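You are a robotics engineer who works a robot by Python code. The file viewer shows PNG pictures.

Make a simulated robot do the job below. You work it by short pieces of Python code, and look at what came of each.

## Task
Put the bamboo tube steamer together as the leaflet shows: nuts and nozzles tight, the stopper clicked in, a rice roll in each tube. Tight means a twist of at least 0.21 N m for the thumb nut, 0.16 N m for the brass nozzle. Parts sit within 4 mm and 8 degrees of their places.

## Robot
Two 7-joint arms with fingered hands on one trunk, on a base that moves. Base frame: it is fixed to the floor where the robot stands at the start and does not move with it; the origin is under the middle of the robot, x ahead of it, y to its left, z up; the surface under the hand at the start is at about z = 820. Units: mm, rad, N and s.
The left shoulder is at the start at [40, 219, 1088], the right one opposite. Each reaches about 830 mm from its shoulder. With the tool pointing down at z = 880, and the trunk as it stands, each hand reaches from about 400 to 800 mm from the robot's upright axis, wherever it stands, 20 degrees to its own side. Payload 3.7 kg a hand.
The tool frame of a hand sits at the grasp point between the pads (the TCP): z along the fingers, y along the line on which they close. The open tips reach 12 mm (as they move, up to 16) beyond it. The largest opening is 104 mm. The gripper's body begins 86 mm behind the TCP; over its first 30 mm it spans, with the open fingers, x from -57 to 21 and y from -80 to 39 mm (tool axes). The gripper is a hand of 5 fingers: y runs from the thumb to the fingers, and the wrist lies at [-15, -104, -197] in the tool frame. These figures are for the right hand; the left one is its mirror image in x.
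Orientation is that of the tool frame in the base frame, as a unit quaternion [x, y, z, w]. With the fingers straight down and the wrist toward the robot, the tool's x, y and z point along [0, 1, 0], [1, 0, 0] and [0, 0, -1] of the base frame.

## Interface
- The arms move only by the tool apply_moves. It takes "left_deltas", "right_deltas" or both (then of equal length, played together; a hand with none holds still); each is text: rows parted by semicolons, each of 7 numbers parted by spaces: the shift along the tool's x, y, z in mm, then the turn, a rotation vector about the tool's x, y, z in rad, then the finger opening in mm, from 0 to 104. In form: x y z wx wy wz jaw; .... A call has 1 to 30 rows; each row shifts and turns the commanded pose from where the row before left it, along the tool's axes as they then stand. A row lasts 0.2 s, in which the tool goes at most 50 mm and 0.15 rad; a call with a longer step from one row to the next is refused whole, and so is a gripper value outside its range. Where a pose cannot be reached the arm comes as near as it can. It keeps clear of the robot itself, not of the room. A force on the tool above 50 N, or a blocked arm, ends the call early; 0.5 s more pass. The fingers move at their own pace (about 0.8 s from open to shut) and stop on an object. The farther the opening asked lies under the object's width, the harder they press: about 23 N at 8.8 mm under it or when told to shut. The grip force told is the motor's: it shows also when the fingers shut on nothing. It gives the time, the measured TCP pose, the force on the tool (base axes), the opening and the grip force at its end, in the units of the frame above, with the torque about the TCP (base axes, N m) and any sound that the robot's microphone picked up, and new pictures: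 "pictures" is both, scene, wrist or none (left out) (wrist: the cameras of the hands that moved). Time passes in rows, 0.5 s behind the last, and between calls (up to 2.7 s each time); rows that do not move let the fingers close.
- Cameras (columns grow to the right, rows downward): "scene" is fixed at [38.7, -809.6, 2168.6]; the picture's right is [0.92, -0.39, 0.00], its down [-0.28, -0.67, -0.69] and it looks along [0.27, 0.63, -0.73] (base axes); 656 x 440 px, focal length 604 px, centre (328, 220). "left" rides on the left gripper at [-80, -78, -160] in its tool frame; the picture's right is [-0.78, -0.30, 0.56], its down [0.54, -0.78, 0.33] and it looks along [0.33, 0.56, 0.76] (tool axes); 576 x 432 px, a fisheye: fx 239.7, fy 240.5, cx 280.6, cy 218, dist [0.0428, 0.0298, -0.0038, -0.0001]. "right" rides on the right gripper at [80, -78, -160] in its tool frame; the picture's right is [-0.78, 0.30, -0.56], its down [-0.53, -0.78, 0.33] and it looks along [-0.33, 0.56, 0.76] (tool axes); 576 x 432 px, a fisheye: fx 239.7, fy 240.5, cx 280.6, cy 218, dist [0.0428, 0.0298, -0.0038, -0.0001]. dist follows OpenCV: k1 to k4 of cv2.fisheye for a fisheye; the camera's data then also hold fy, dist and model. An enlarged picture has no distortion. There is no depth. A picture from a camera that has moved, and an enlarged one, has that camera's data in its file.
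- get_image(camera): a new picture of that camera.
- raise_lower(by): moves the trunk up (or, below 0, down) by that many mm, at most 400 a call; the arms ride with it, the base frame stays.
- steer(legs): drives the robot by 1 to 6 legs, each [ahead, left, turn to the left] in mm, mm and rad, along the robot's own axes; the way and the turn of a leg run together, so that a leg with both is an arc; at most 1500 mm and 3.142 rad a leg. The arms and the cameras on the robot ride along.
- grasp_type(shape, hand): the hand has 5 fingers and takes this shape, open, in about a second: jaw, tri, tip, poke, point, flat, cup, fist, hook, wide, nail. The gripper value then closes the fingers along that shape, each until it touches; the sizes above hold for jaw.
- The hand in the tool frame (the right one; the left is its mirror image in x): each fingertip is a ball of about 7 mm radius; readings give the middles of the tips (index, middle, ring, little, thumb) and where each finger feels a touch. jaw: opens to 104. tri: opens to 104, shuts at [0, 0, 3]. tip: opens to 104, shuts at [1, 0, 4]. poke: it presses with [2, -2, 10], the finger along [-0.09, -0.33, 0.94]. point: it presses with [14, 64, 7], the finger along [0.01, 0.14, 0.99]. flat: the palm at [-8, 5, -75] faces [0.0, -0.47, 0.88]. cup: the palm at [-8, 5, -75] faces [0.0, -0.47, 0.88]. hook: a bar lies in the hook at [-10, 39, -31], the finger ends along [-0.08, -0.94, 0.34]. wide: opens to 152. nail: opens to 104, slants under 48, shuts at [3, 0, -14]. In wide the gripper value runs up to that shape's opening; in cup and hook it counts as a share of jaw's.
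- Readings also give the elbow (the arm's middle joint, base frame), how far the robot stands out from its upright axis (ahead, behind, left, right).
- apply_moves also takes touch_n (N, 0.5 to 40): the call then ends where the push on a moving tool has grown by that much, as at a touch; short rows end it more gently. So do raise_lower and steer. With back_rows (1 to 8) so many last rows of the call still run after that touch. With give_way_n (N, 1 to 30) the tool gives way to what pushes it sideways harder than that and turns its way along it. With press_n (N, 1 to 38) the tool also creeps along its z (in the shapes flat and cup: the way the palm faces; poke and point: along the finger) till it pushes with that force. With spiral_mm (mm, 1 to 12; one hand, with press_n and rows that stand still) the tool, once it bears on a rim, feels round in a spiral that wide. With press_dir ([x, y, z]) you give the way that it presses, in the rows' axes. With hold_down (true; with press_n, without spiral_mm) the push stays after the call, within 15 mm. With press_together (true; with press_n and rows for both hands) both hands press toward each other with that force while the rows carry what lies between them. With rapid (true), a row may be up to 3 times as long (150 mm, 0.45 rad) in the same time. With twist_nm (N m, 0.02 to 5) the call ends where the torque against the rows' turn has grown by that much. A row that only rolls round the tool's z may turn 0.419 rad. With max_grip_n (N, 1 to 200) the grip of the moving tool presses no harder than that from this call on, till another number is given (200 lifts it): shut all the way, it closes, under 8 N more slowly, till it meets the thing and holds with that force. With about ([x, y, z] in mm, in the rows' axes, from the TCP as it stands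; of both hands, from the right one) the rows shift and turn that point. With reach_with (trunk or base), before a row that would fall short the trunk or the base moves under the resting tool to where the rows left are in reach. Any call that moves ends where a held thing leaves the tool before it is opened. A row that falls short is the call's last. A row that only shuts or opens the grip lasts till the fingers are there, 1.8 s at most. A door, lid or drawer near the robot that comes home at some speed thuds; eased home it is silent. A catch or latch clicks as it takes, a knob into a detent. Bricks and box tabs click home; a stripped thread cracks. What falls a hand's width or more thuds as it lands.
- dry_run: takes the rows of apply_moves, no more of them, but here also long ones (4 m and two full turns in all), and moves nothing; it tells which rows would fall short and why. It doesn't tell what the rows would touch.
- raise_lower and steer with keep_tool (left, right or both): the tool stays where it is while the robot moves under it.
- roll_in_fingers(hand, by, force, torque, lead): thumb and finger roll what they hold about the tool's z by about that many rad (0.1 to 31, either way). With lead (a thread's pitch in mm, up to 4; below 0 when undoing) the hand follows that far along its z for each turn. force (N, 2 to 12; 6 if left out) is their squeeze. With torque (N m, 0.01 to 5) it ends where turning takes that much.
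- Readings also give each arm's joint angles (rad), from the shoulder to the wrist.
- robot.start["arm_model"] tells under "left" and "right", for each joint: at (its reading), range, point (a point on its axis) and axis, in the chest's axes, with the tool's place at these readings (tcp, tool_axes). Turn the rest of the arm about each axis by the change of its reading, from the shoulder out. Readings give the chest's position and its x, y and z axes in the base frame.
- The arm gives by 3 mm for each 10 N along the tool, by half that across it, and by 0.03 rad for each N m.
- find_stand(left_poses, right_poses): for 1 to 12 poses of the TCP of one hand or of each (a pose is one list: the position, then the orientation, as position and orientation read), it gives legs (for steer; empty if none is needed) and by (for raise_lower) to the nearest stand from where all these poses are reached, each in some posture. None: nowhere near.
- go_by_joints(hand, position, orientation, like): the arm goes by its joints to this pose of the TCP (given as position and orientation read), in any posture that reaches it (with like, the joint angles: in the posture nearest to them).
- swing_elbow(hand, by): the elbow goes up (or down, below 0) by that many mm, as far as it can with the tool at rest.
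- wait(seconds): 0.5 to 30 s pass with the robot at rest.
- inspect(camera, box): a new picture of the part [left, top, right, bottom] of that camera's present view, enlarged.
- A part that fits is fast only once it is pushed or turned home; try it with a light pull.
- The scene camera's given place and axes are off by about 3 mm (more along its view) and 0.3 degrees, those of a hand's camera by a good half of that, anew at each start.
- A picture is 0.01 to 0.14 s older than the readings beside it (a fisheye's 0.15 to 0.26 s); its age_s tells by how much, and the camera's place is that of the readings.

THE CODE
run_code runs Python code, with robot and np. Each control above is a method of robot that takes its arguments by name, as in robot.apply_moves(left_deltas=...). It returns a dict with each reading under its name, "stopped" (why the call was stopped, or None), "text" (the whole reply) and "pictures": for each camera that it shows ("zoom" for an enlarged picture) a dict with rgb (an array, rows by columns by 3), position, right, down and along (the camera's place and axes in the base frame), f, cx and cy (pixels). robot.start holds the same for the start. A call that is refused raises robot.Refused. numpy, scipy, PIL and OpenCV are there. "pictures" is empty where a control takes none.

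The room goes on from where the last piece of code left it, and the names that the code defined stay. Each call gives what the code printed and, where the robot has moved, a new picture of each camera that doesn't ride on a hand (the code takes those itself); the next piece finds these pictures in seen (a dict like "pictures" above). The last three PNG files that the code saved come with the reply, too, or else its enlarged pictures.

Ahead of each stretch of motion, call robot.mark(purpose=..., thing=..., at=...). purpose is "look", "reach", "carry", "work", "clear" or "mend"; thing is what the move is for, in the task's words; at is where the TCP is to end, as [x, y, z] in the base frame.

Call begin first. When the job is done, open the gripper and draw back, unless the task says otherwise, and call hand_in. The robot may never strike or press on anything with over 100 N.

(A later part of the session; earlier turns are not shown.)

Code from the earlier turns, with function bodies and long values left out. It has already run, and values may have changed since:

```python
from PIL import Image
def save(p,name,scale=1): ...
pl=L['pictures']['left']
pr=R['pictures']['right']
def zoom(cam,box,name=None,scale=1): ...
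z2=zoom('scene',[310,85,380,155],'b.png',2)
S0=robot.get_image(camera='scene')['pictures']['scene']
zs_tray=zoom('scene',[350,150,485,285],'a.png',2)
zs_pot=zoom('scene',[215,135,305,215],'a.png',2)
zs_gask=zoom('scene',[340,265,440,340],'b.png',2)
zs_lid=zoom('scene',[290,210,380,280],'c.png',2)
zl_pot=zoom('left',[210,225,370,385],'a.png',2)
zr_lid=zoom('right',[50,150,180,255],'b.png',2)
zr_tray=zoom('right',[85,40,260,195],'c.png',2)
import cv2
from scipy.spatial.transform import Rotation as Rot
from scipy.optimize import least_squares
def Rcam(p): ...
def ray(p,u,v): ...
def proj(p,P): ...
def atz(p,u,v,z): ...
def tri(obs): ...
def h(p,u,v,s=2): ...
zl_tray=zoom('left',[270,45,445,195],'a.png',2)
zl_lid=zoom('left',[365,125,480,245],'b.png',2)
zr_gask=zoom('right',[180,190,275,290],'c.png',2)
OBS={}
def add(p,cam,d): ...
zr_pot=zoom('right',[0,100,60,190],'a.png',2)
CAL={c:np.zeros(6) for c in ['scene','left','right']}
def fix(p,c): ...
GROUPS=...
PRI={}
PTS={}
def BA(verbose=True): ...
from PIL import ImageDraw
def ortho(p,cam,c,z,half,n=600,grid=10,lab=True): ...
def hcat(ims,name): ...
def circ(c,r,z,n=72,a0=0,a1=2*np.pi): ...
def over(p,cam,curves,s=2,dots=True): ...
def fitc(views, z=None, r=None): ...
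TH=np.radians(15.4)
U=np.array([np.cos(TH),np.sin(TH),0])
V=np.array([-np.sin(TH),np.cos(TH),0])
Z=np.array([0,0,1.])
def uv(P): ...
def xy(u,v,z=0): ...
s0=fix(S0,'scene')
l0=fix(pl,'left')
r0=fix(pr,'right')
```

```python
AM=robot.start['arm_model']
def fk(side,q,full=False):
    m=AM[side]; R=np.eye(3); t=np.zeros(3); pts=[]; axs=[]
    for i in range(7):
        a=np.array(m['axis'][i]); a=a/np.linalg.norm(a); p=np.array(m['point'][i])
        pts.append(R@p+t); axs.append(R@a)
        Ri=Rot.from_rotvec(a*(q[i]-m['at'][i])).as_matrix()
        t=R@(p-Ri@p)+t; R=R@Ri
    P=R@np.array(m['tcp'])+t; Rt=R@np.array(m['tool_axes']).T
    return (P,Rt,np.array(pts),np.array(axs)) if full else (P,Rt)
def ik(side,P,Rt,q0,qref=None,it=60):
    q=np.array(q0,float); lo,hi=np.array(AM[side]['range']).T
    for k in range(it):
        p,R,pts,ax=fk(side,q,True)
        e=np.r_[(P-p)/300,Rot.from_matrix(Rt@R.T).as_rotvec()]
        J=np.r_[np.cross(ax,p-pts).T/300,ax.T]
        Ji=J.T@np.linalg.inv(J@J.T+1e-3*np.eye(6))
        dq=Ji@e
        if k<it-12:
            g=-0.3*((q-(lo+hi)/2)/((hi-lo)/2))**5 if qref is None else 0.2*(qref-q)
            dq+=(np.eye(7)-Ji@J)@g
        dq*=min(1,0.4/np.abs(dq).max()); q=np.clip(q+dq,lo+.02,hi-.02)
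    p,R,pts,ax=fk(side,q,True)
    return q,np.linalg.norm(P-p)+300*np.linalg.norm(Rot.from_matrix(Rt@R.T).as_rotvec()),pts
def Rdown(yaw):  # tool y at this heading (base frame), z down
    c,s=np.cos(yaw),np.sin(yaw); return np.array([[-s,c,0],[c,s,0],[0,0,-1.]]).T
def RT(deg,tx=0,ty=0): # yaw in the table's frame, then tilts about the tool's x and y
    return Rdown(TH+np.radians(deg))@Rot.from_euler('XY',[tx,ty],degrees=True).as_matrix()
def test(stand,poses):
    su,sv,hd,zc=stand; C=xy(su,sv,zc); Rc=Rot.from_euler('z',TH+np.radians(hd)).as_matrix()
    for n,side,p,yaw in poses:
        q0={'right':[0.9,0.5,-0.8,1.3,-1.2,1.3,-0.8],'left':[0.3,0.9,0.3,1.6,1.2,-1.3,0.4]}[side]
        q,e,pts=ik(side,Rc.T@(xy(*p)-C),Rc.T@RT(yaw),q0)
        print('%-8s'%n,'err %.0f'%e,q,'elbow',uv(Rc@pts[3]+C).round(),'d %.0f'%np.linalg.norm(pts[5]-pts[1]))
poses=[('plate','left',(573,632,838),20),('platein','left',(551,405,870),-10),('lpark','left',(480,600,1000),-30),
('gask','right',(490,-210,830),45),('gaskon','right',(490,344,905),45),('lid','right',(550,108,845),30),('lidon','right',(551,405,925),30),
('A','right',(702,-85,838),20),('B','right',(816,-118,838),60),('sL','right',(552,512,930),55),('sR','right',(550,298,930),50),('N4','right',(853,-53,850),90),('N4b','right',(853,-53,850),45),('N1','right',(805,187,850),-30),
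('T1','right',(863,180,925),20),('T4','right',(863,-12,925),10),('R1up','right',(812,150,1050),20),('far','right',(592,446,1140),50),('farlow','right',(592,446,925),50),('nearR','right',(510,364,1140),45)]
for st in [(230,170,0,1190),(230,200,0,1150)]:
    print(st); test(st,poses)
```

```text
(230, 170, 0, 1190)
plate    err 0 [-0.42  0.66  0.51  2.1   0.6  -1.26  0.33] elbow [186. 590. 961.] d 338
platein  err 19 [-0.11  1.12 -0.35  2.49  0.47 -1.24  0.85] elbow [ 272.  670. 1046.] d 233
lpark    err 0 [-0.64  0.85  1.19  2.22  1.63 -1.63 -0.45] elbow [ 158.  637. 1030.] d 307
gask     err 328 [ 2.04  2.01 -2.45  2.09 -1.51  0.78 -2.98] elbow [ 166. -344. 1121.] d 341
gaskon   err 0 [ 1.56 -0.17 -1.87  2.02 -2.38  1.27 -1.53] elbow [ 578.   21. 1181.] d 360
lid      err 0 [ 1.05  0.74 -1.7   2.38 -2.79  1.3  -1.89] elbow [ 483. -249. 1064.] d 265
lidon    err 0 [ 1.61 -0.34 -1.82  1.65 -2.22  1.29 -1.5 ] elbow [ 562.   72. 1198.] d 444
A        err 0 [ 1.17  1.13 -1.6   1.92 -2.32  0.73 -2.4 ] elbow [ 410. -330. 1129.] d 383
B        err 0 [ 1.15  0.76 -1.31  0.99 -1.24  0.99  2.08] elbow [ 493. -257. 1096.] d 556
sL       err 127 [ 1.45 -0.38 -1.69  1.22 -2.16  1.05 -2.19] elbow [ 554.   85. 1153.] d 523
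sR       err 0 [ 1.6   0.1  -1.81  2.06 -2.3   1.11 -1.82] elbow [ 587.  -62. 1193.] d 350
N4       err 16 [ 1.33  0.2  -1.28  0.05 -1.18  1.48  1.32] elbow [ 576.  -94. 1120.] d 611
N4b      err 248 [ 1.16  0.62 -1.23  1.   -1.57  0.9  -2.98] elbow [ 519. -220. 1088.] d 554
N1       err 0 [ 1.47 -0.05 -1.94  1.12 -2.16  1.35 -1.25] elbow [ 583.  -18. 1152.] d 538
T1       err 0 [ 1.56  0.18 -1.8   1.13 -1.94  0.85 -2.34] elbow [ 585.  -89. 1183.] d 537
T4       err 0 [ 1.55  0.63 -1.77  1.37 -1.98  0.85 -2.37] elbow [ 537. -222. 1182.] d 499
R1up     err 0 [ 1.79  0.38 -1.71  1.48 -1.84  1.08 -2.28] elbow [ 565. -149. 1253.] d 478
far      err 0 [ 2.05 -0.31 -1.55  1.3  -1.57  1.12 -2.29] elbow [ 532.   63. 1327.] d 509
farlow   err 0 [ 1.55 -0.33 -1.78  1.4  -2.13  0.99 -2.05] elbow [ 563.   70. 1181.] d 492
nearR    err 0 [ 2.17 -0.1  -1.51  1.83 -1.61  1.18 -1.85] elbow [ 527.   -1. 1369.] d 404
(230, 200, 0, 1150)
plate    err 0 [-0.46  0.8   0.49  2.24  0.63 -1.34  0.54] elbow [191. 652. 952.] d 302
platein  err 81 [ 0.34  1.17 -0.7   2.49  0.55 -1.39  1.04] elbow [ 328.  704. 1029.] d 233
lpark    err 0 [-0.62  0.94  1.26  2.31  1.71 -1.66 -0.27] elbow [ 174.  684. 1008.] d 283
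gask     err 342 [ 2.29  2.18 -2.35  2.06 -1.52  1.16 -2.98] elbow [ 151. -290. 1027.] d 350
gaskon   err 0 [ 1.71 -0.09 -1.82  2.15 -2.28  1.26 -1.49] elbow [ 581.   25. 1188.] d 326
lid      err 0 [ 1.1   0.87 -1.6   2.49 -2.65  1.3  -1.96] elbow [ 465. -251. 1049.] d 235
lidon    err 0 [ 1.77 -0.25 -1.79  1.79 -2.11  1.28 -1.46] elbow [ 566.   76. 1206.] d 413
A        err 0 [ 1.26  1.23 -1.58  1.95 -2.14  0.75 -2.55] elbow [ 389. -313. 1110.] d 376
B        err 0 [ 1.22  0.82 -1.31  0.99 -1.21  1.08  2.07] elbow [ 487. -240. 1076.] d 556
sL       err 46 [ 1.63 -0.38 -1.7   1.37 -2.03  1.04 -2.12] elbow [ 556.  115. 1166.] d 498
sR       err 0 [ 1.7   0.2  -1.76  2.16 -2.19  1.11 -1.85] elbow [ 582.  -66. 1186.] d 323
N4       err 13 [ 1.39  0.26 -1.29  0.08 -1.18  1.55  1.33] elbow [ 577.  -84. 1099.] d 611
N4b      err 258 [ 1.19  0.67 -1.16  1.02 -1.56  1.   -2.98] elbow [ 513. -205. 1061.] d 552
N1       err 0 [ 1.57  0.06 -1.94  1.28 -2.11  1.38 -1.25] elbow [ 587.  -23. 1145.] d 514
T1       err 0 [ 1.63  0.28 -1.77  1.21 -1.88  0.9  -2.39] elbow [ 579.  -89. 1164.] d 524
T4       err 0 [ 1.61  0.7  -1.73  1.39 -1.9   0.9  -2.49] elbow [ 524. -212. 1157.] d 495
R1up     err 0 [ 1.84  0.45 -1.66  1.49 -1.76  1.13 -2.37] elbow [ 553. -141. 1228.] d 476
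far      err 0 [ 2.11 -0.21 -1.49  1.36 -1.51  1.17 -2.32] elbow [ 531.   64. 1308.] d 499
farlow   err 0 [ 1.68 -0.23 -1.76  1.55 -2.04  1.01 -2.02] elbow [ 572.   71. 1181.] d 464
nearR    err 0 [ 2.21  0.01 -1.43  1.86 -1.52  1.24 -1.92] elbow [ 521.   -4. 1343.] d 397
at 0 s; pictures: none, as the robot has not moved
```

```python
robot.mark(purpose='reach',thing='perforated plate',at=[384,760,836])
r=robot.grasp_type(shape='tri',hand='left'); print(r['text'])
robot.mark(purpose='reach',thing='gasket',at=[528,-70,830])
r=robot.grasp_type(shape='nail',hand='right'); print(r['text'])
last=r
zh1=zoom('scene',[300,160,400,250],'a.png',2)
pl1=robot.get_image(camera='left')['pictures']['left']; pr1=robot.get_image(camera='right')['pictures']['right']
save(pl1,'b.png',2); save(pr1,'c.png',2)
```

```text
time_s: 0.9
left_position: [381.0, 433.0, 1100.4]
left_orientation: [0.706, 0.708, 0.0, 0.0]
left_ft_force: [0.0, -0.6, 1.0]
left_wrist_torque: [-0.01, -0.04, -0.01]
left_gripper_width: 102.0
left_grasp_force: 0.1
left_shape: tri
left_fingertips: [[-8.4, 57.8, 3.7], [9.0, 58.5, 3.9], [24.8, -7.8, -50.1], [37.1, -8.6, -55.7], [0.3, -58.8, 1.7]]
left_joint angles: [0.173, 1.681, 0.485, 1.892, 1.667, -1.55, 0.37]
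left_elbow: [51.5, 531.7, 1134.0]
right_position: [425.0, 37.2, 1146.2]
right_orientation: [0.707, 0.707, -0.001, 0.0]
right_ft_force: [-0.7, 0.2, -0.8]
right_wrist_torque: [-0.01, 0.03, -0.01]
right_gripper_width: 103.6
right_grasp_force: 0.1
right_shape: jaw
right_fingertips: [[5.7, 57.8, 3.2], [-10.9, 58.1, 4.2], [-27.6, 59.2, 0.1], [-43.2, 56.8, -18.7], [0.0, -59.4, 1.5]]
right_joint angles: [2.087, 0.178, -1.297, 1.625, -1.686, 1.826, -1.728]
right_elbow: [313.7, -258.3, 1248.3]
trunk travel left (down, up): [-325.0, 146.0]
robot x, y, heading: [-1.6, -2.4, -0.003]
stands out: [501.0, 387.0, 601.0, 316.0]
chest position: [1.2, 2.6, 1086.7]
chest axes: [[1.0, 0.0, -0.0009], [0.0, 1.0, -0.0021], [0.0009, 0.0021, 1.0]]
time_s: 1.8
left_position: [381.0, 433.1, 1100.3]
left_orientation: [0.706, 0.708, 0.0, 0.0]
left_ft_force: [0.4, 0.0, 0.2]
left_wrist_torque: [0.02, -0.01, 0.01]
left_gripper_width: 102.0
left_grasp_force: 0.1
left_shape: tri
left_fingertips: [[-8.4, 57.8, 3.7], [9.0, 58.5, 3.9], [25.4, -6.6, -54.4], [36.4, -8.8, -61.9], [0.3, -60.4, 1.9]]
left_joint angles: [0.173, 1.681, 0.485, 1.89, 1.667, -1.55, 0.37]
left_elbow: [51.5, 531.7, 1134.0]
right_position: [424.9, 37.2, 1146.2]
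right_orientation: [0.707, 0.707, -0.001, 0.0]
right_ft_force: [-0.3, 0.7, 0.2]
right_wrist_torque: [-0.02, 0.04, 0.01]
right_gripper_width: 103.2
right_grasp_force: 0.0
right_shape: nail
right_fingertips: [[0.6, 58.0, 3.1], [-9.3, -2.8, -43.2], [-24.5, -8.0, -49.7], [-36.9, -9.0, -56.1], [0.0, -59.4, 1.5]]
right_joint angles: [2.087, 0.178, -1.297, 1.625, -1.686, 1.826, -1.728]
right_elbow: [313.7, -258.3, 1248.3]
trunk travel left (down, up): [-325.0, 146.0]
robot x, y, heading: [-1.6, -2.4, -0.003]
stands out: [492.0, 387.0, 601.0, 316.0]
chest position: [1.2, 2.6, 1086.7]
chest axes: [[1.0, 0.0, -0.0008], [0.0, 1.0, -0.0022], [0.0008, 0.0022, 1.0]]
at 2 s; pictures: scene, a.png, b.png, c.png
```

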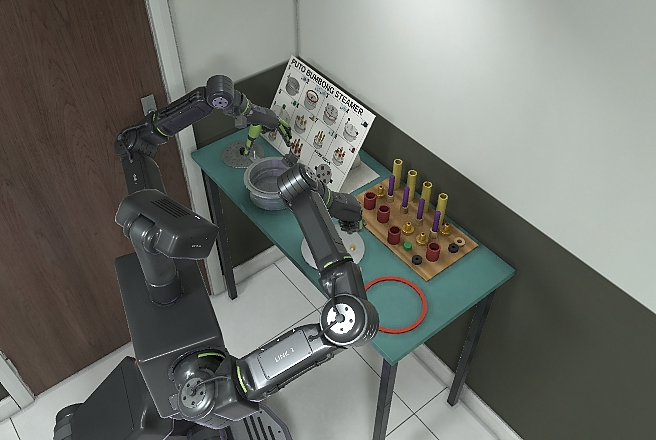

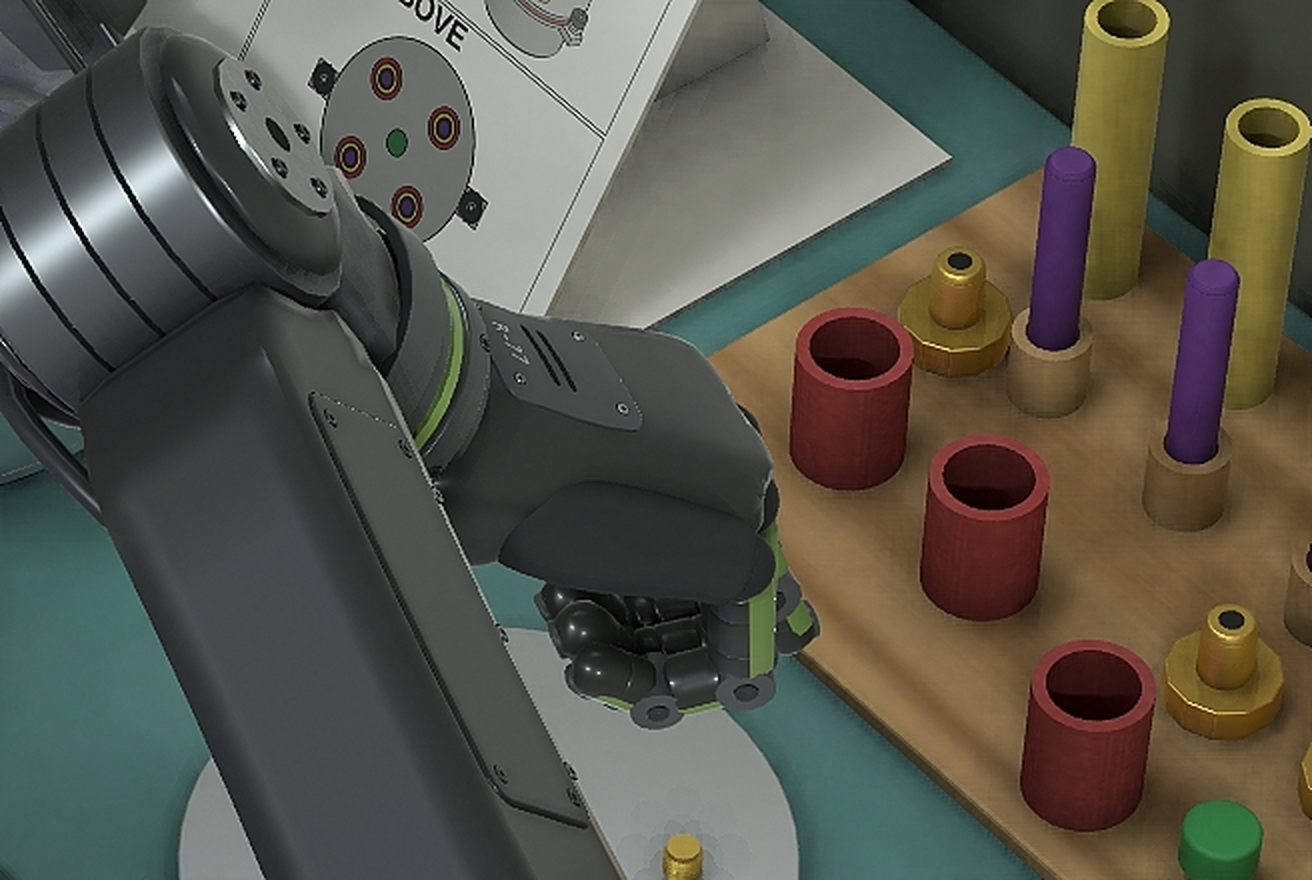

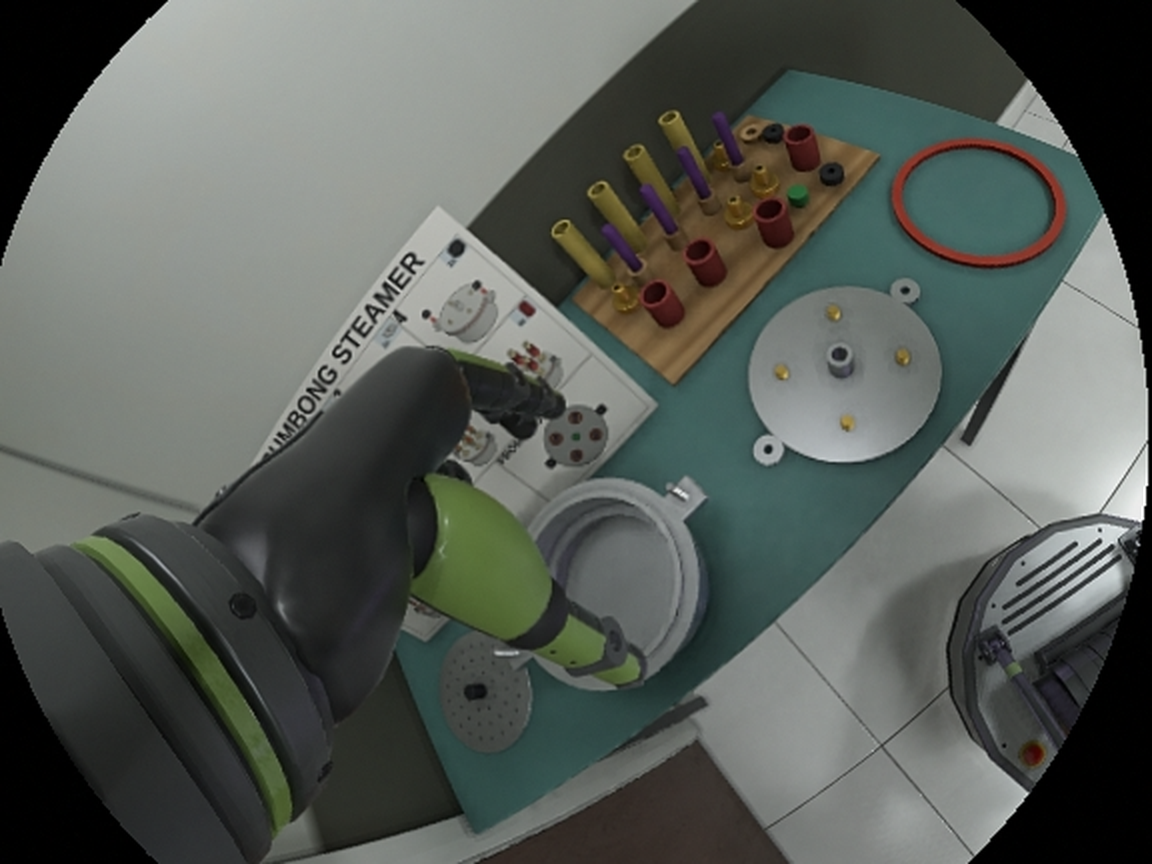

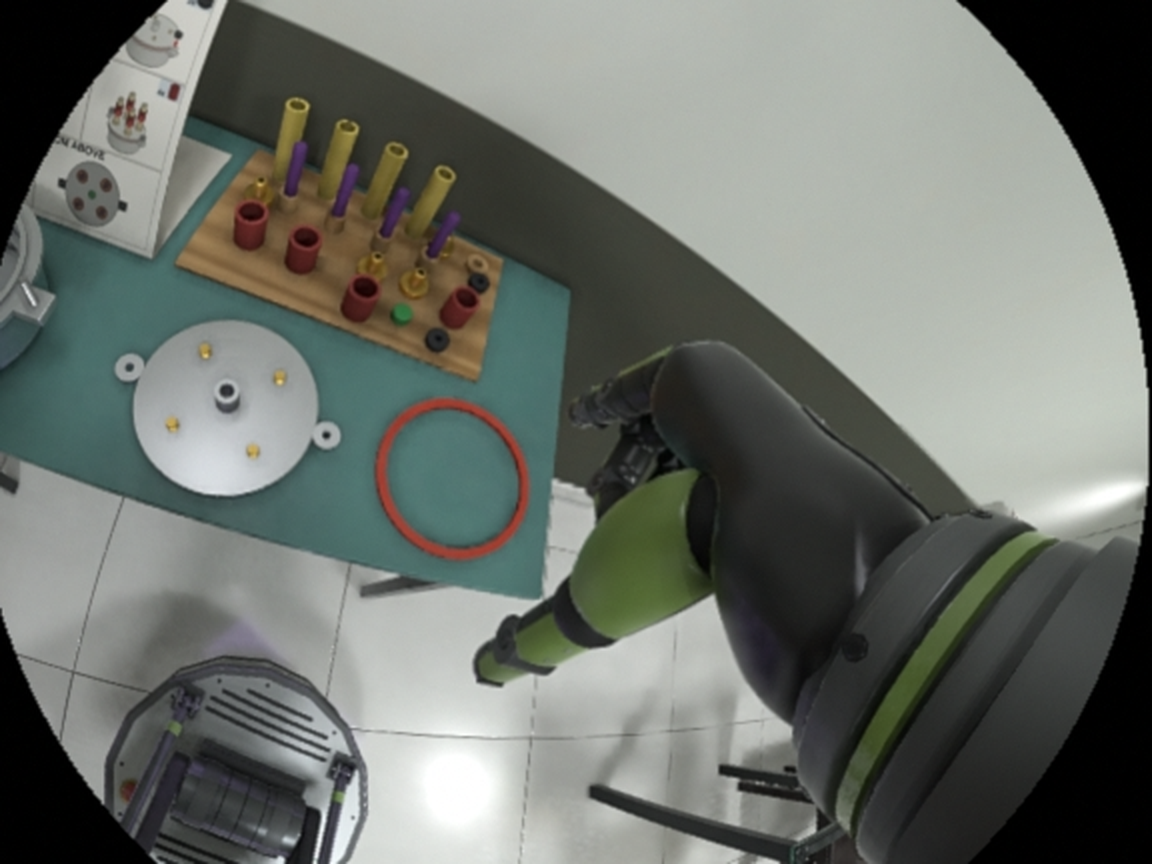

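```python
for s in ['left','right']:
    P,R,pts,ax=fk(s,np.zeros(7),True); print(s,P,'\n',R.round(3),'\n',np.c_[pts,ax].round(3))
zh2=zoom('right',[220,160,420,360],'a.png',2)
zh3=zoom('scene',[235,85,305,160],'b.png',2)
zw=zoom('scene',[420,190,540,310],'c.png',2)
```

```text
left [   4.47  203.55 -829.31] 
 [[-0.   0.8 -0.6]
 [ 1.   0.   0. ]
 [ 0.  -0.6 -0.8]] 
 [[  39.    148.3     0.9     0.     -1.     -0.  ]
 [  39.01  216.8     1.1     1.     -0.      0.  ]
 [  39.09  216.99  -94.1    -0.     -0.      1.  ]
 [  59.33  217.43 -316.13   -0.     -1.     -0.  ]
 [  39.48  217.7  -409.81   -0.     -0.      1.  ]
 [  39.55  218.18 -608.89   -0.     -1.     -0.  ]
 [  39.6   218.21 -663.87   -0.     -0.      1.  ]]
right [   4.68 -204.65 -830.24] 
 [[ 0.   0.8 -0.6]
 [ 1.   0.   0. ]
 [ 0.  -0.6 -0.8]] 
 [[  39.   -153.      0.3     0.     -1.     -0.  ]
 [  38.96 -221.5     0.17   -1.     -0.     -0.  ]
 [  39.1  -221.22  -95.07    0.      0.     -1.  ]
 [  59.28 -220.75 -317.07    0.     -1.     -0.  ]
 [  39.4  -220.59 -410.74    0.      0.     -1.  ]
 [  39.69 -220.18 -609.87   -0.     -1.     -0.  ]
 [  39.8  -220.09 -664.85    0.      0.     -1.  ]]
at 2 s; pictures: a.png, b.png, c.png
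```

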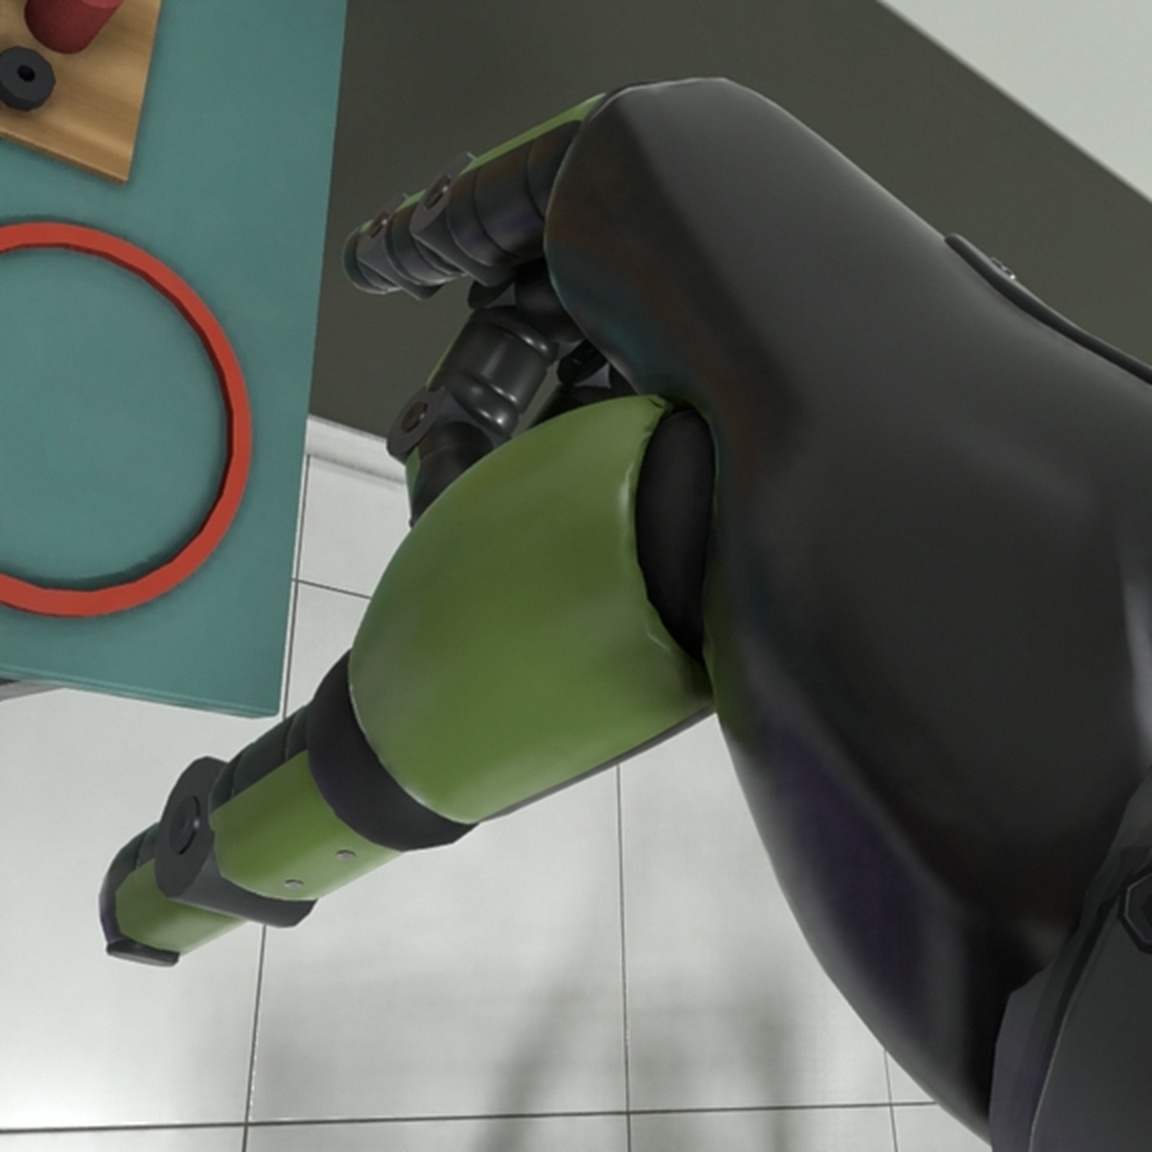

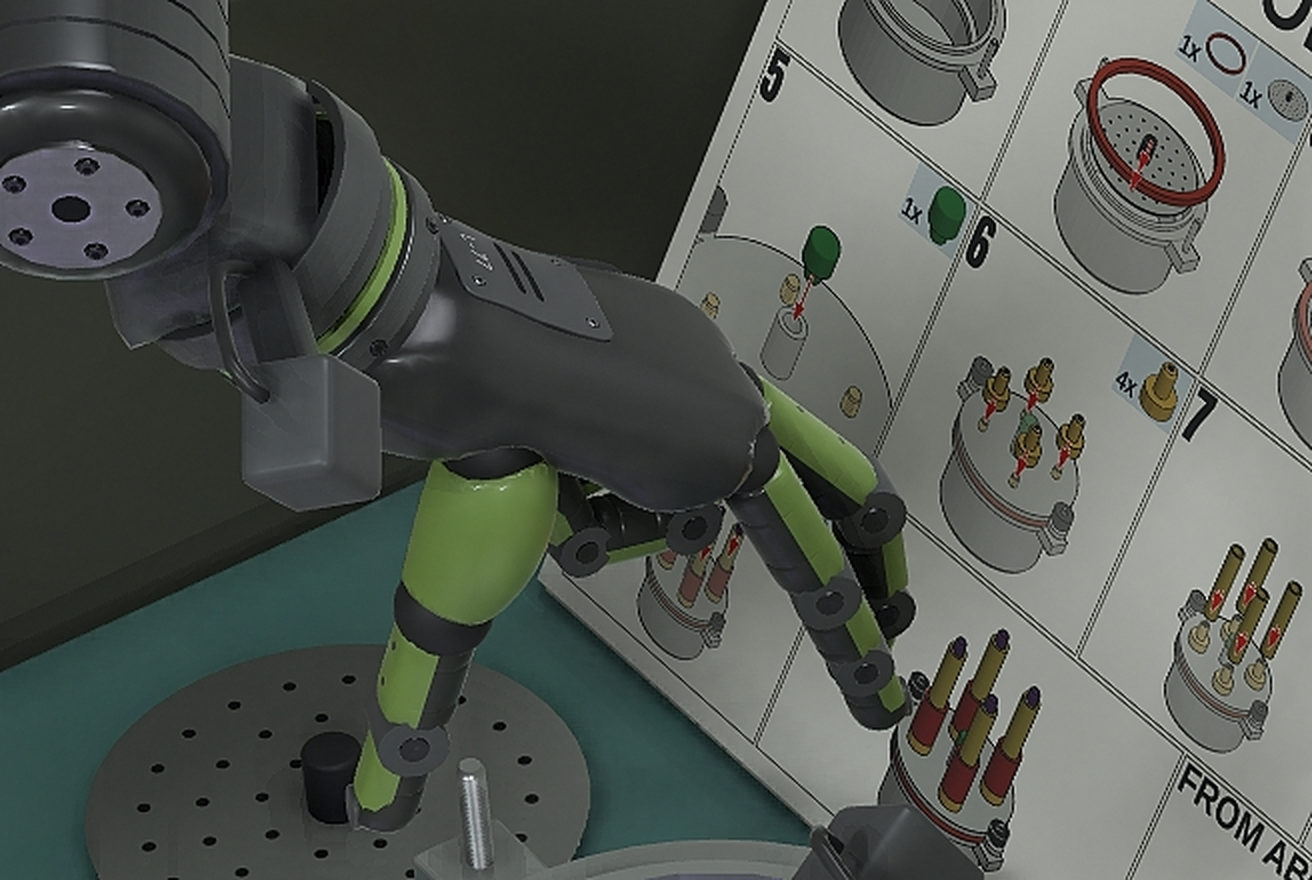

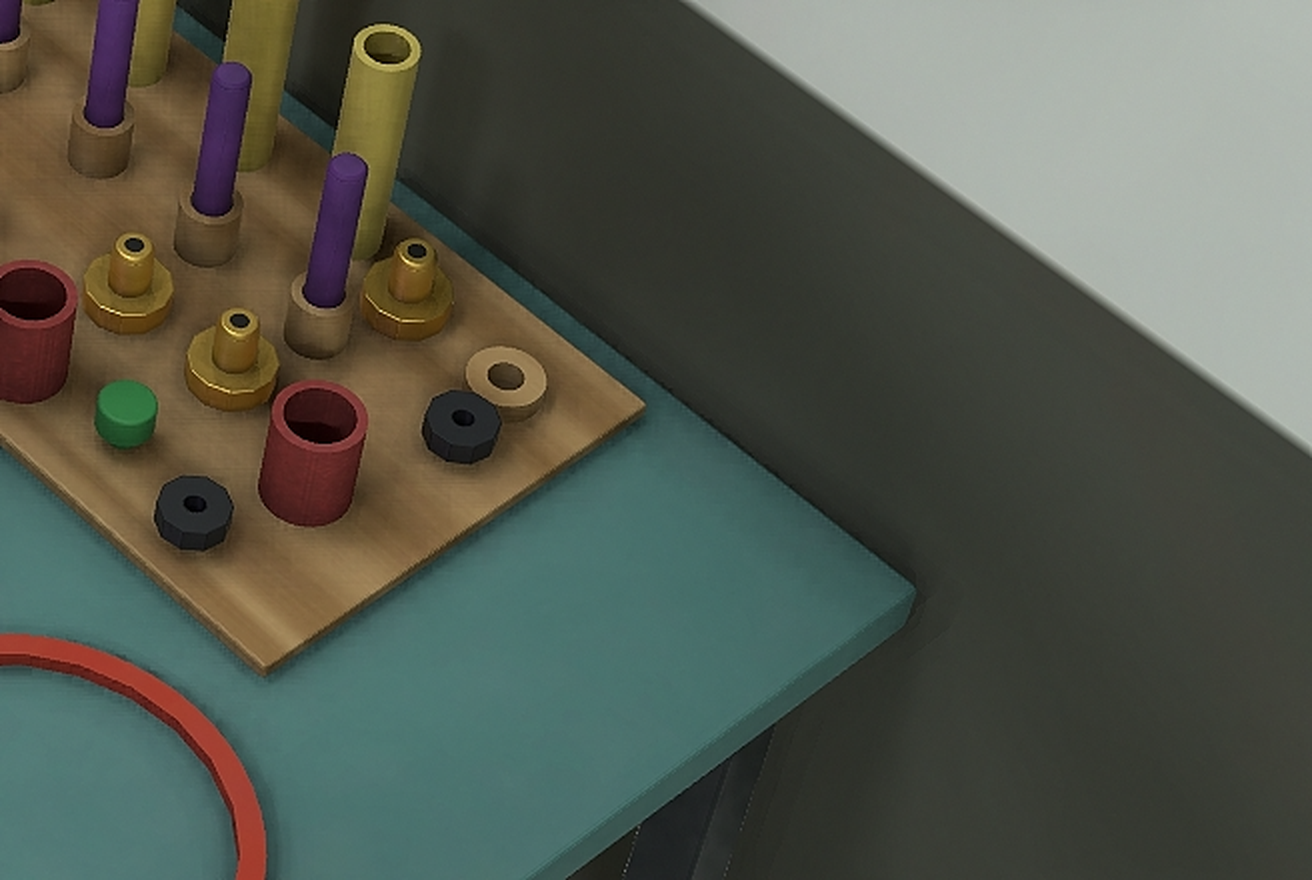

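```python
rs=[ray(fix(p,c),*h(p,u,v)[1:]) for p,c,L in [(zw,'scene',[(682,0),(1311,453)]),(zr_tray,'right',[(491,0),(1151,485)]),(zl_tray,'left',[(345,0),(0,440)])] for u,v in L]
def fw(x): return [ (uv(o+d*(x[1]-o[2])/d[2])[0]-x[0]) for o,d in rs]
s=least_squares(fw,[920,1000]); print('wall',s.x,s.fun)
Z0={s:fk(s,np.zeros(7),True) for s in ['left','right']}
def wrap(a): return (a+np.pi)%(2*np.pi)-np.pi
def aik(side,P,Rt,flip,n=48):
    sg=1 if side=='left' else -1; p0,R0,pts,_=Z0[side]
    S=pts[1]; Rh=Rt@R0.T; W=P-Rh@(p0-pts[5]); d=np.linalg.norm(W-S)
    a=np.array([20.2,0,-317.2]); b=np.array([-19.7,0,-292.8])
    c=(d*d-a@a-b@b)/(2*np.linalg.norm(a)*np.linalg.norm(b))
    if abs(c)>1: return None
    q4=np.arccos(c)+np.arctan2(20.2,317.2)+np.arctan2(19.7,292.8)
    R4=Rot.from_rotvec([0,-q4,0]); w=a+R4.apply(b); n1=(W-S)/d; w/=np.linalg.norm(w)
    ax=np.cross(w,n1); Ra=Rot.from_rotvec(ax/np.linalg.norm(ax)*np.arccos(w@n1))
    R3=Rot.from_rotvec(np.outer(np.linspace(-np.pi,np.pi,n,endpoint=False),n1))*Ra
    e=R3.as_euler('YXZ'); e2=np.c_[wrap(e[:,0]+np.pi),wrap(np.pi-e[:,1]),wrap(e[:,2]+np.pi)]
    f=((R3*R4).inv()*Rot.from_matrix(Rh)).as_euler('ZYZ')
    if flip: f=np.c_[wrap(f[:,0]+np.pi),-f[:,1],wrap(f[:,2]+np.pi)]
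    Q=np.r_[tuple(np.c_[-E[:,0],sg*E[:,1],sg*E[:,2],np.full(n,q4),sg*f[:,0],-f[:,1],sg*f[:,2]] for E in (e,e2))]
    El=np.r_[R3.apply(a),R3.apply(a)]+S
    lo,hi=np.array(AM[side]['range']).T
    M=np.minimum(Q-lo,hi-Q); M[:,3]=min(hi[3]-q4,(q4-0.35)*0.7)
    return Q,M.min(1),El
def best(stand,side,p,Rt,flip):
    su,sv,hd,zc=stand; C=xy(su,sv,zc); Rc=Rot.from_euler('z',TH+np.radians(hd)).as_matrix()
    r=aik(side,Rc.T@(xy(*p)-C),Rc.T@Rt,flip)
    if r is None: return -1,None,None
    Q,M,El=r; Ew=El@Rc.T+C; ev=Ew@V; eu=Ew@U
    M=np.where((ev>670)|((eu>370)&(Ew[:,2]<930)),-1,M); i=M.argmax(); return M[i],Q[i],uv(Ew[i])
poses=[('gask','right',(490,-210,830),[45,30,10]),('gaskon','right',(490,344,905),[45]),('lid','right',(550,108,845),[30]),('lidon','right',(551,405,925),[30]),
('A','right',(702,-85,838),[-65,76]),('B','right',(816,-118,838),[-50,65]),('sL','right',(552,512,930),[30,50,65]),('sR','right',(550,298,930),[20,50]),('stop','right',(713,-34,843),[0]),
('N2','right',(765,19,855),[-55]),('N3','right',(770,-37,855),[-60]),('N4','right',(853,-53,855),[30]),('N4up','right',(853,-53,990),[30]),
('T1','right',(863,180,930),[0,20]),('T4','right',(863,-12,930),[0,20]),('T1up','right',(863,180,1060),[0,20]),('far','right',(592,446,1140),[30,50]),('farlow','right',(592,446,925),[30,50]),('nearR','right',(510,364,1140),[20,45]),('nearRl','right',(510,364,925),[20,45]),
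('N1','left',(805,187,855),[15]),('N1up','left',(805,187,990),[15]),('N1on','left',(592,446,935),[-60,-30,0]),('N1onb','left',(592,364,935),[-60,-30,0])]
def ev(st,fl,pr=False):
    out=[]
    for n,side,p,ys in poses:
        bs=[best(st,side,p,RT(y),fl if side=='right' else False) for y in ys]; i=int(np.argmax([b[0] for b in bs])); out.append(bs[i][0])
        if pr: print('%-7s'%n,[round(b[0],2) for b in bs],ys[i],bs[i][1],bs[i][2])
    return np.array(out)
res=[]
for fl in (True,False):
  for su in (200,240,280):
    for sv in (120,160,200,240):
      for hd in (0,12,24):
        for zc in (1090,1160,1225):
            o=ev((su,sv,hd,zc),fl); res.append((round(o.min(),2),round(np.sort(o)[:4].mean(),2),fl,su,sv,hd,zc,poses[o.argmin()][0]))
res.sort(reverse=True)
for fl in (True,False): print(*[r for r in res if r[2]==fl][:8],sep='\n')
```

```text
wall [ 916.4  1002.77] [-0.61  0.49  0.12  0.51  0.46 -0.96]
(np.float64(0.13), np.float64(0.23), True, 200, 240, 0, 1225, 'lid')
(np.float64(0.11), np.float64(0.2), True, 200, 240, 0, 1160, 'lid')
(np.float64(0.04), np.float64(0.16), True, 240, 240, 0, 1225, 'lid')
(np.float64(0.03), np.float64(0.16), True, 200, 160, 12, 1160, 'lid')
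(np.float64(0.02), np.float64(0.15), True, 200, 240, 0, 1090, 'lid')
(np.float64(0.01), np.float64(0.13), True, 200, 200, 0, 1160, 'sL')
(np.float64(0.01), np.float64(0.12), True, 200, 200, 0, 1225, 'sL')
(np.float64(0.01), np.float64(0.1), True, 200, 200, 0, 1090, 'sL')
(np.float64(0.15), np.float64(0.25), False, 200, 240, 0, 1225, 'sL')
(np.float64(0.13), np.float64(0.19), False, 240, 240, 0, 1225, 'lid')
(np.float64(0.11), np.float64(0.2), False, 200, 240, 0, 1160, 'lid')
(np.float64(0.11), np.float64(0.2), False, 200, 160, 12, 1225, 'sL')
(np.float64(0.09), np.float64(0.16), False, 200, 200, 12, 1225, 'N1')
(np.float64(0.08), np.float64(0.18), False, 240, 160, 12, 1225, 'lid')
(np.float64(0.04), np.float64(0.19), False, 240, 200, 12, 1225, 'lid')
(np.float64(0.03), np.float64(0.18), False, 200, 160, 12, 1160, 'lid')
at 2 s; pictures: none, as the robot has not moved
```

```python
for st in [(200,240,0,1225),(210,190,8,1215)]:
    print(st); ev(st,True,True)
```

```text
(200, 240, 0, 1225)
gask    [np.float64(0.73), np.float64(0.63), np.float64(0.5)] 45 [-0.21  1.77 -0.76  1.78 -0.08  0.38  1.14] [ 263.52 -295.05 1271.08]
gaskon  [np.float64(0.34)] 45 [ 1.73 -0.05 -2.15  2.14 -2.52  1.03 -1.32] [ 552.83   49.8  1264.22]
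lid     [np.float64(0.13)] 30 [ 0.23  0.8  -0.79  2.27 -2.73  1.19 -2.61] [ 305.1  -198.83 1002.88]
lidon   [np.float64(0.34)] 30 [ 1.34 -0.06 -1.73  1.81 -2.47  1.4  -1.68] [ 545.15   57.92 1149.57]
A       [np.float64(0.55), np.float64(0.56)] 76 [ 1.4   0.93 -1.98  1.15 -0.66  0.88  1.56] [ 439.88 -224.08 1182.65]
B       [np.float64(0.54), -1] -50 [ 1.4   0.63 -1.95  1.13 -2.23  1.07 -1.41] [ 500.58 -154.02 1172.14]
sL      [np.float64(0.02), np.float64(0.11), np.float64(0.15)] 65 [ 1.22 -0.25 -1.55  1.4  -2.27  1.06 -2.55] [ 522.7   117.54 1121.69]
sR      [np.float64(0.38), np.float64(0.39)] 50 [ 1.81  0.21 -2.16  2.12 -2.45  0.78 -1.63] [ 546.49  -31.67 1287.88]
stop    [np.float64(0.34)] 0 [ 1.31  0.98 -1.85  1.76 -2.52  0.8  -1.87] [ 422.9  -234.97 1170.95]
N2      [np.float64(0.6)] -55 [ 1.45  0.47 -1.96  1.4  -2.22  1.41 -1.02] [ 527.01 -108.63 1181.76]
N3      [np.float64(0.59)] -60 [ 1.39  0.58 -1.87  1.37 -2.26  1.42 -1.08] [ 509.79 -138.65 1170.64]
N4      [np.float64(0.33)] 30 [ 1.48  0.58 -2.16  0.82 -0.69  0.49  2.42] [ 511.41 -141.14 1189.  ]
N4up    [np.float64(0.39)] 30 [ 0.99  0.35 -0.11  1.04 -2.47  1.47  2.59] [ 499.59  -87.65 1077.43]
T1      [np.float64(0.49), np.float64(0.47)] 0 [ 1.57  0.19 -1.96  1.05 -1.98  0.87 -2.01] [ 553.82  -24.43 1218.57]
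T4      [np.float64(0.57), np.float64(0.19)] 0 [ 1.58  0.62 -1.94  1.17 -1.9   0.72 -2.34] [ 508.55 -149.77 1219.82]
T1up    [np.float64(0.53), np.float64(0.38)] 0 [ 1.81  0.22 -1.92  1.1  -1.76  1.02 -2.14] [ 545.05  -33.11 1293.5 ]
far     [np.float64(0.25), np.float64(0.32)] 50 [ 1.9  -0.08 -1.54  1.55 -1.72  1.13 -2.27] [ 536.6    62.99 1327.42]
farlow  [np.float64(0.24), np.float64(0.32)] 50 [ 1.27 -0.08 -1.6   1.56 -2.36  1.12 -2.25] [ 539.1    62.96 1130.5 ]
nearR   [np.float64(0.39), np.float64(0.47)] 45 [ 2.38  0.09 -1.83  2.05 -1.56  0.82 -1.84] [ 461.77    9.69 1451.67]
nearRl  [np.float64(0.35), np.float64(0.43)] 45 [ 1.59  0.03 -1.95  2.06 -2.43  1.12 -1.6 ] [ 556.68   26.93 1223.43]
N1      [np.float64(0.31)] 15 [ 1.23 -0.09 -1.61  0.89  0.65 -1.22  1.47] [ 534.41  407.05 1119.87]
N1up    [np.float64(0.38)] 15 [ 1.47 -0.02 -1.55  1.09  0.83 -1.44  1.43] [ 554.13  428.94 1195.31]
N1on    [np.float64(0.41), np.float64(0.23), np.float64(0.14)] -60 [ 0.26  0.72 -0.17  2.1   1.18 -1.51 -0.44] [320.35 662.69 998.03]
N1onb   [np.float64(0.37), np.float64(0.22), np.float64(0.18)] -60 [ 0.38  0.55 -0.38  2.14  0.99 -1.55 -0.26] [356.86 616.87 978.08]
(210, 190, 8, 1215)
gask    [np.float64(0.5), np.float64(0.41), np.float64(0.3)] 45 [-0.58  0.44  0.85  2.01 -1.84  1.49  2.08] [ 157.52 -190.74  973.64]
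gaskon  [np.float64(0.38)] 45 [ 1.54  0.01 -1.96  2.1  -2.48  1.27 -1.44] [ 591.05   36.41 1198.94]
lid     [np.float64(-0.03)] 30 [ 0.49  0.91 -1.17  2.38 -2.89  1.27 -2.16] [ 416.66 -246.26 1034.21]
lidon   [np.float64(0.32)] 30 [ 1.26 -0.08 -1.62  1.76 -2.52  1.54 -1.68] [ 568.75   64.14 1117.47]
A       [np.float64(0.46), np.float64(0.79)] 76 [ 1.09  1.18 -1.52  1.47 -1.05  0.84  1.9 ] [ 441.55 -290.   1152.45]
B       [np.float64(0.55), np.float64(0.36)] -50 [ 1.47  0.8  -2.02  1.4  -2.26  1.19 -1.2 ] [ 538.22 -205.42 1182.09]
sL      [np.float64(-0.01), np.float64(0.08), np.float64(0.13)] 65 [ 1.25 -0.27 -1.53  1.33 -2.29  1.09 -2.47] [ 547.18  118.69 1120.4 ]
sR      [np.float64(0.4), np.float64(0.37)] 20 [ 1.75  0.04 -2.03  2.11 -2.28  1.34 -1.08] [ 589.64   25.   1264.03]
stop    [np.float64(0.24)] 0 [ 1.33  1.1  -1.89  1.96 -2.62  0.94 -1.67] [ 471.32 -273.32 1170.55]
N2      [np.float64(0.51)] -55 [ 1.49  0.56 -2.    1.57 -2.17  1.5  -0.86] [ 574.8 -137.4 1185.4]
N3      [np.float64(0.5)] -60 [ 1.54  0.66 -2.07  1.57 -2.14  1.44 -0.85] [ 563.13 -166.09 1197.43]
N4      [np.float64(0.37)] 30 [ 0.63  0.39 -0.02  1.2  -2.49  1.28  2.63] [ 483.29 -116.83  989.73]
N4up    [np.float64(0.27)] 30 [ 0.82  0.35  0.09  1.36 -2.6   1.64  2.69] [ 524.17 -101.53 1027.84]
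T1      [np.float64(0.61), np.float64(0.62)] 20 [ 1.59  0.39 -1.92  1.23 -1.95  0.77 -2.26] [ 591.19  -85.65 1214.38]
T4      [np.float64(0.73), np.float64(0.35)] 0 [ 1.56  0.81 -1.84  1.43 -2.11  0.88 -2.11] [ 539.79 -205.98 1206.3 ]
T1up    [np.float64(0.64), np.float64(0.61)] 0 [ 1.81  0.35 -1.84  1.26 -1.89  1.16 -1.98] [ 586.56  -71.59 1281.57]
far     [np.float64(0.23), np.float64(0.31)] 50 [ 1.91 -0.09 -1.53  1.49 -1.75  1.2  -2.19] [ 565.95   64.82 1320.25]
farlow  [np.float64(0.23), np.float64(0.32)] 50 [ 1.29 -0.09 -1.58  1.53 -2.38  1.18 -2.15] [ 571.82   65.04 1127.99]
nearR   [np.float64(0.34), np.float64(0.48)] 45 [ 2.05  0.08 -1.53  1.99 -1.73  1.28 -1.77] [ 558.53    9.43 1363.51]
nearRl  [np.float64(0.3), np.float64(0.42)] 45 [ 1.5   0.02 -1.84  2.02 -2.42  1.29 -1.59] [ 590.95   32.13 1186.54]
N1      [np.float64(0.29)] 15 [ 1.23 -0.11 -1.6   0.95  0.64 -1.21  1.39] [ 518.21  397.08 1111.2 ]
N1up    [np.float64(0.35)] 15 [ 1.48 -0.05 -1.52  1.13  0.84 -1.41  1.35] [ 534.93  417.05 1187.46]
N1on    [np.float64(0.54), np.float64(0.34), np.float64(0.21)] -60 [ 0.45  0.8  -0.35  1.97  1.33 -1.45 -0.54] [ 301.51  646.55 1020.58]
N1onb   [np.float64(0.45), np.float64(0.28), np.float64(0.2)] -60 [ 0.52  0.63 -0.5   2.06  1.15 -1.48 -0.34] [336.93 608.81 998.14]
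at 2 s; pictures: none, as the robot has not moved
```

```python
from scipy.spatial.transform import Slerp
ST=dict(last)
def upd(r):
    for k,v in r.items():
        if k not in('pictures',): ST[k]=v
    return r
def pose(side): return np.array(ST[side+'_position'],float),Rot.from_quat(ST[side+'_orientation']).as_matrix()
JAW={'left':104.,'right':104.}
def yawof(R): return np.degrees(np.arctan2(R[:,1]@V,R[:,1]@U))
def rep(r,side=None):
    upd(r); print('t',r['time_s'],'stopped:',r['stopped'])
    known=('time_s','left_','right_','trunk travel','robot x','stands out','chest ')
    for l in r['text'].split('\n'):
        if not l.startswith(known): print('  >',l)
    for s in ([side] if side else ['left','right']):
        p,R=pose(s); print(' ',s,'uvz',uv(p),'yaw %.1f'%yawof(R),'zax',uv(R[:,2]).round(3),'F',uv(r[s+'_ft_force']),'T',uv(r[s+'_wrist_torque']),'w',r[s+'_gripper_width'],'g',r[s+'_grasp_force'])
        print('    q',r[s+'_joint angles'],'elbow',uv(r[s+'_elbow']).round())
        for k in r:
            if k.startswith(s+'_') and k[len(s)+1:] not in('position','orientation','ft_force','wrist_torque','gripper_width','grasp_force','shape','fingertips','joint angles','elbow'): print('    ',k,r[k])
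    return r
def plan(side,wps,v=40,w=0.13,blend=40,ease=(True,True),start=None,n=None):
    p0,R0=start if start else pose(side); P=[p0];Rs=[R0];J=[JAW[side]]
    for x in wps:
        P.append(np.array(x[0],float)); Rs.append(Rs[-1] if len(x)<2 or x[1] is None else x[1]); J.append(J[-1] if len(x)<3 or x[2] is None else x[2])
    P=np.array(P); m=len(P)-1; sl=Slerp(np.arange(m+1),Rot.from_matrix(np.array(Rs)))
    t=np.linspace(0,m,200*m+1); X=np.c_[tuple(np.interp(t,np.arange(m+1),P[:,k]) for k in range(3))]
    L=np.maximum(np.linalg.norm(np.diff(P,axis=0),axis=1),1e-6)
    for i in range(1,m):
        a=min(blend/L[i-1],.5);b=min(blend/L[i],.5); A=P[i]+(P[i-1]-P[i])*a;B=P[i]+(P[i+1]-P[i])*b
        k=(t>=i-a)&(t<=i+b); s=np.where(t[k]<i,(t[k]-i+a)/a/2,.5+(t[k]-i)/b/2)[:,None]
        X[k]=(1-s)**2*A+2*s*(1-s)*P[i]+s*s*B
    RR=sl(t); vs=np.broadcast_to(np.array(v,float),(m,))[np.minimum(t[1:].astype(int),m-1)]
    c=np.maximum(np.linalg.norm(np.diff(X,axis=0),axis=1)/vs,(RR[:-1].inv()*RR[1:]).magnitude()/w)+1e-9
    c=np.r_[0,np.cumsum(c)]; T=c[-1]
    N=n or max(1,int(np.ceil(T+0.8*sum(ease)-1e-6))); wt=np.ones(N)
    if N>=4:
        if ease[0]: wt[0]=.45;wt[1]=.8
        if ease[1]: wt[-1]=.4;wt[-2]=.8
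    tt=np.interp(np.cumsum(wt)/wt.sum()*T,c,t); tt[-1]=m
    return [(np.array([np.interp(x,t,X[:,k]) for k in range(3)]),sl(x).as_matrix(),float(np.interp(x,np.arange(m+1),J))) for x in tt]
def rows(side,pl_,start=None):
    p,R=start if start else pose(side); out=[]
    for q,S,j in pl_:
        out.append(' '.join('%.4f'%x for x in np.r_[R.T@(q-p),Rot.from_matrix(R.T@S).as_rotvec(),j])); p,R=q,S
    return out
def go(side,wps,v=40,w=0.13,blend=40,ease=(True,True),dry=False,hold=0,**kw):
    pl_=plan(side,wps,v,w,blend,ease); pl_+= [pl_[-1]]*hold; rw=rows(side,pl_)
    if dry:
        r=robot.dry_run(**{side+'_deltas':';'.join(rw[:30])}); print(len(rw),'rows;',r['text']); return r
    for i in range(0,len(rw),30):
        r=robot.apply_moves(**{side+'_deltas':';'.join(rw[i:i+30])},**kw)
        if r['stopped']: break
    JAW[side]=pl_[-1][2]
    return rep(r,side)
def mark(purpose,thing,at): robot.mark(purpose=purpose,thing=thing,at=[round(float(x),1) for x in at])
def look(cam,P,half,name=None,scale=2):
    g=robot.get_image(camera=cam)['pictures'][cam]; q=fix(g,cam); P=np.array(P,float)
    c=proj(q,P)[0]; d=np.linalg.norm(P-q['position']); r=half/d*g['f']; H,W=g['rgb'].shape[:2]
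    rx=r*(W/H if cam=='scene' else 1)
    box=[int(max(0,c[0]-rx)),int(max(0,c[1]-r)),int(min(W,c[0]+rx+1)),int(min(H,c[1]+r+1))]
    z=zoom(cam,box,name,scale); z['cam']=cam; return z
print('knob top',*fitc([(zh3,'scene',[(302,752),(330,732),(358,742),(330,771),(310,765)])],z=843))
K0=xy(573.3,631.5,0)
go('left',[(xy(520,520,1010),RT(10),70),(K0+Z*900,RT(25),50)],dry=True)
go('left',[(K0+Z*900,RT(25),50),(K0+Z*836,),(K0+Z*960,),(xy(551,405,970),RT(0)),(xy(551,405,860),)],v=50,dry=True);
```

```text
knob top [384.17 757.27   8.53 843.  ] [-0.   0.2 -0.2  0.2 -0.2]
12 rows; every row is in reach
left fingertips at the last pose, as now bent (base frame): [[435.0, 791.0, 898.0], [424.0, 806.0, 897.0], [364.0, 775.0, 956.0], [355.0, 782.0, 963.0], [340.0, 722.0, 899.0]]
19 rows; every row is in reach
left fingertips at the last pose, as now bent (base frame): [[482.0, 543.0, 858.0], [478.0, 560.0, 857.0], [410.0, 558.0, 916.0], [405.0, 569.0, 923.0], [366.0, 520.0, 859.0]]
at 2 s; pictures: scene
```

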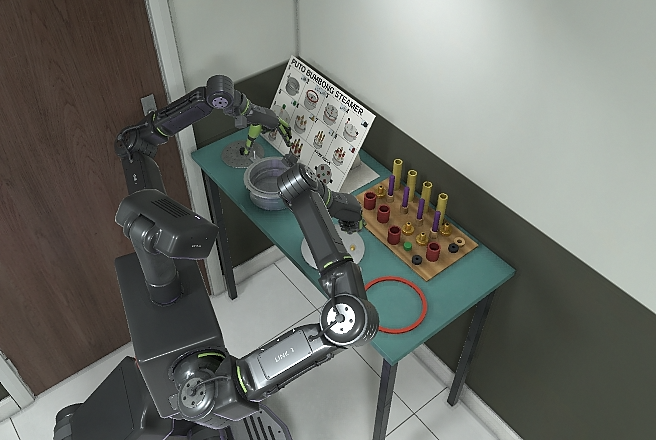

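```python
mark('reach','perforated plate',K0+Z*895)
go('left',[(xy(555,590,990),RT(18),60),(K0+Z*895,RT(25),46)],blend=80)
za=look('left',K0+Z*830,85,'a.png')
zb=look('left',xy(551,405,890),135,'b.png')
zc=look('scene',xy(560,520,870),170,'c.png')
```

```text
t 5.5 stopped: None
  > left joints allow a turn about the tool's z of: [0.698, -1.571]
  left uvz [573.47 629.93 895.8 ] yaw 25.0 zax [-0.01  0.   -1.  ] F [-0.6  1.2 -0.8] T [ 0.02 -0.03  0.02] w 45.6 g 0.1
    q [0.213, 1.297, 0.326, 1.068, 0.983, -1.244, 0.096] elbow [ 215.  487. 1012.]
at 5 s; pictures: scene, a.png, b.png, c.png
```

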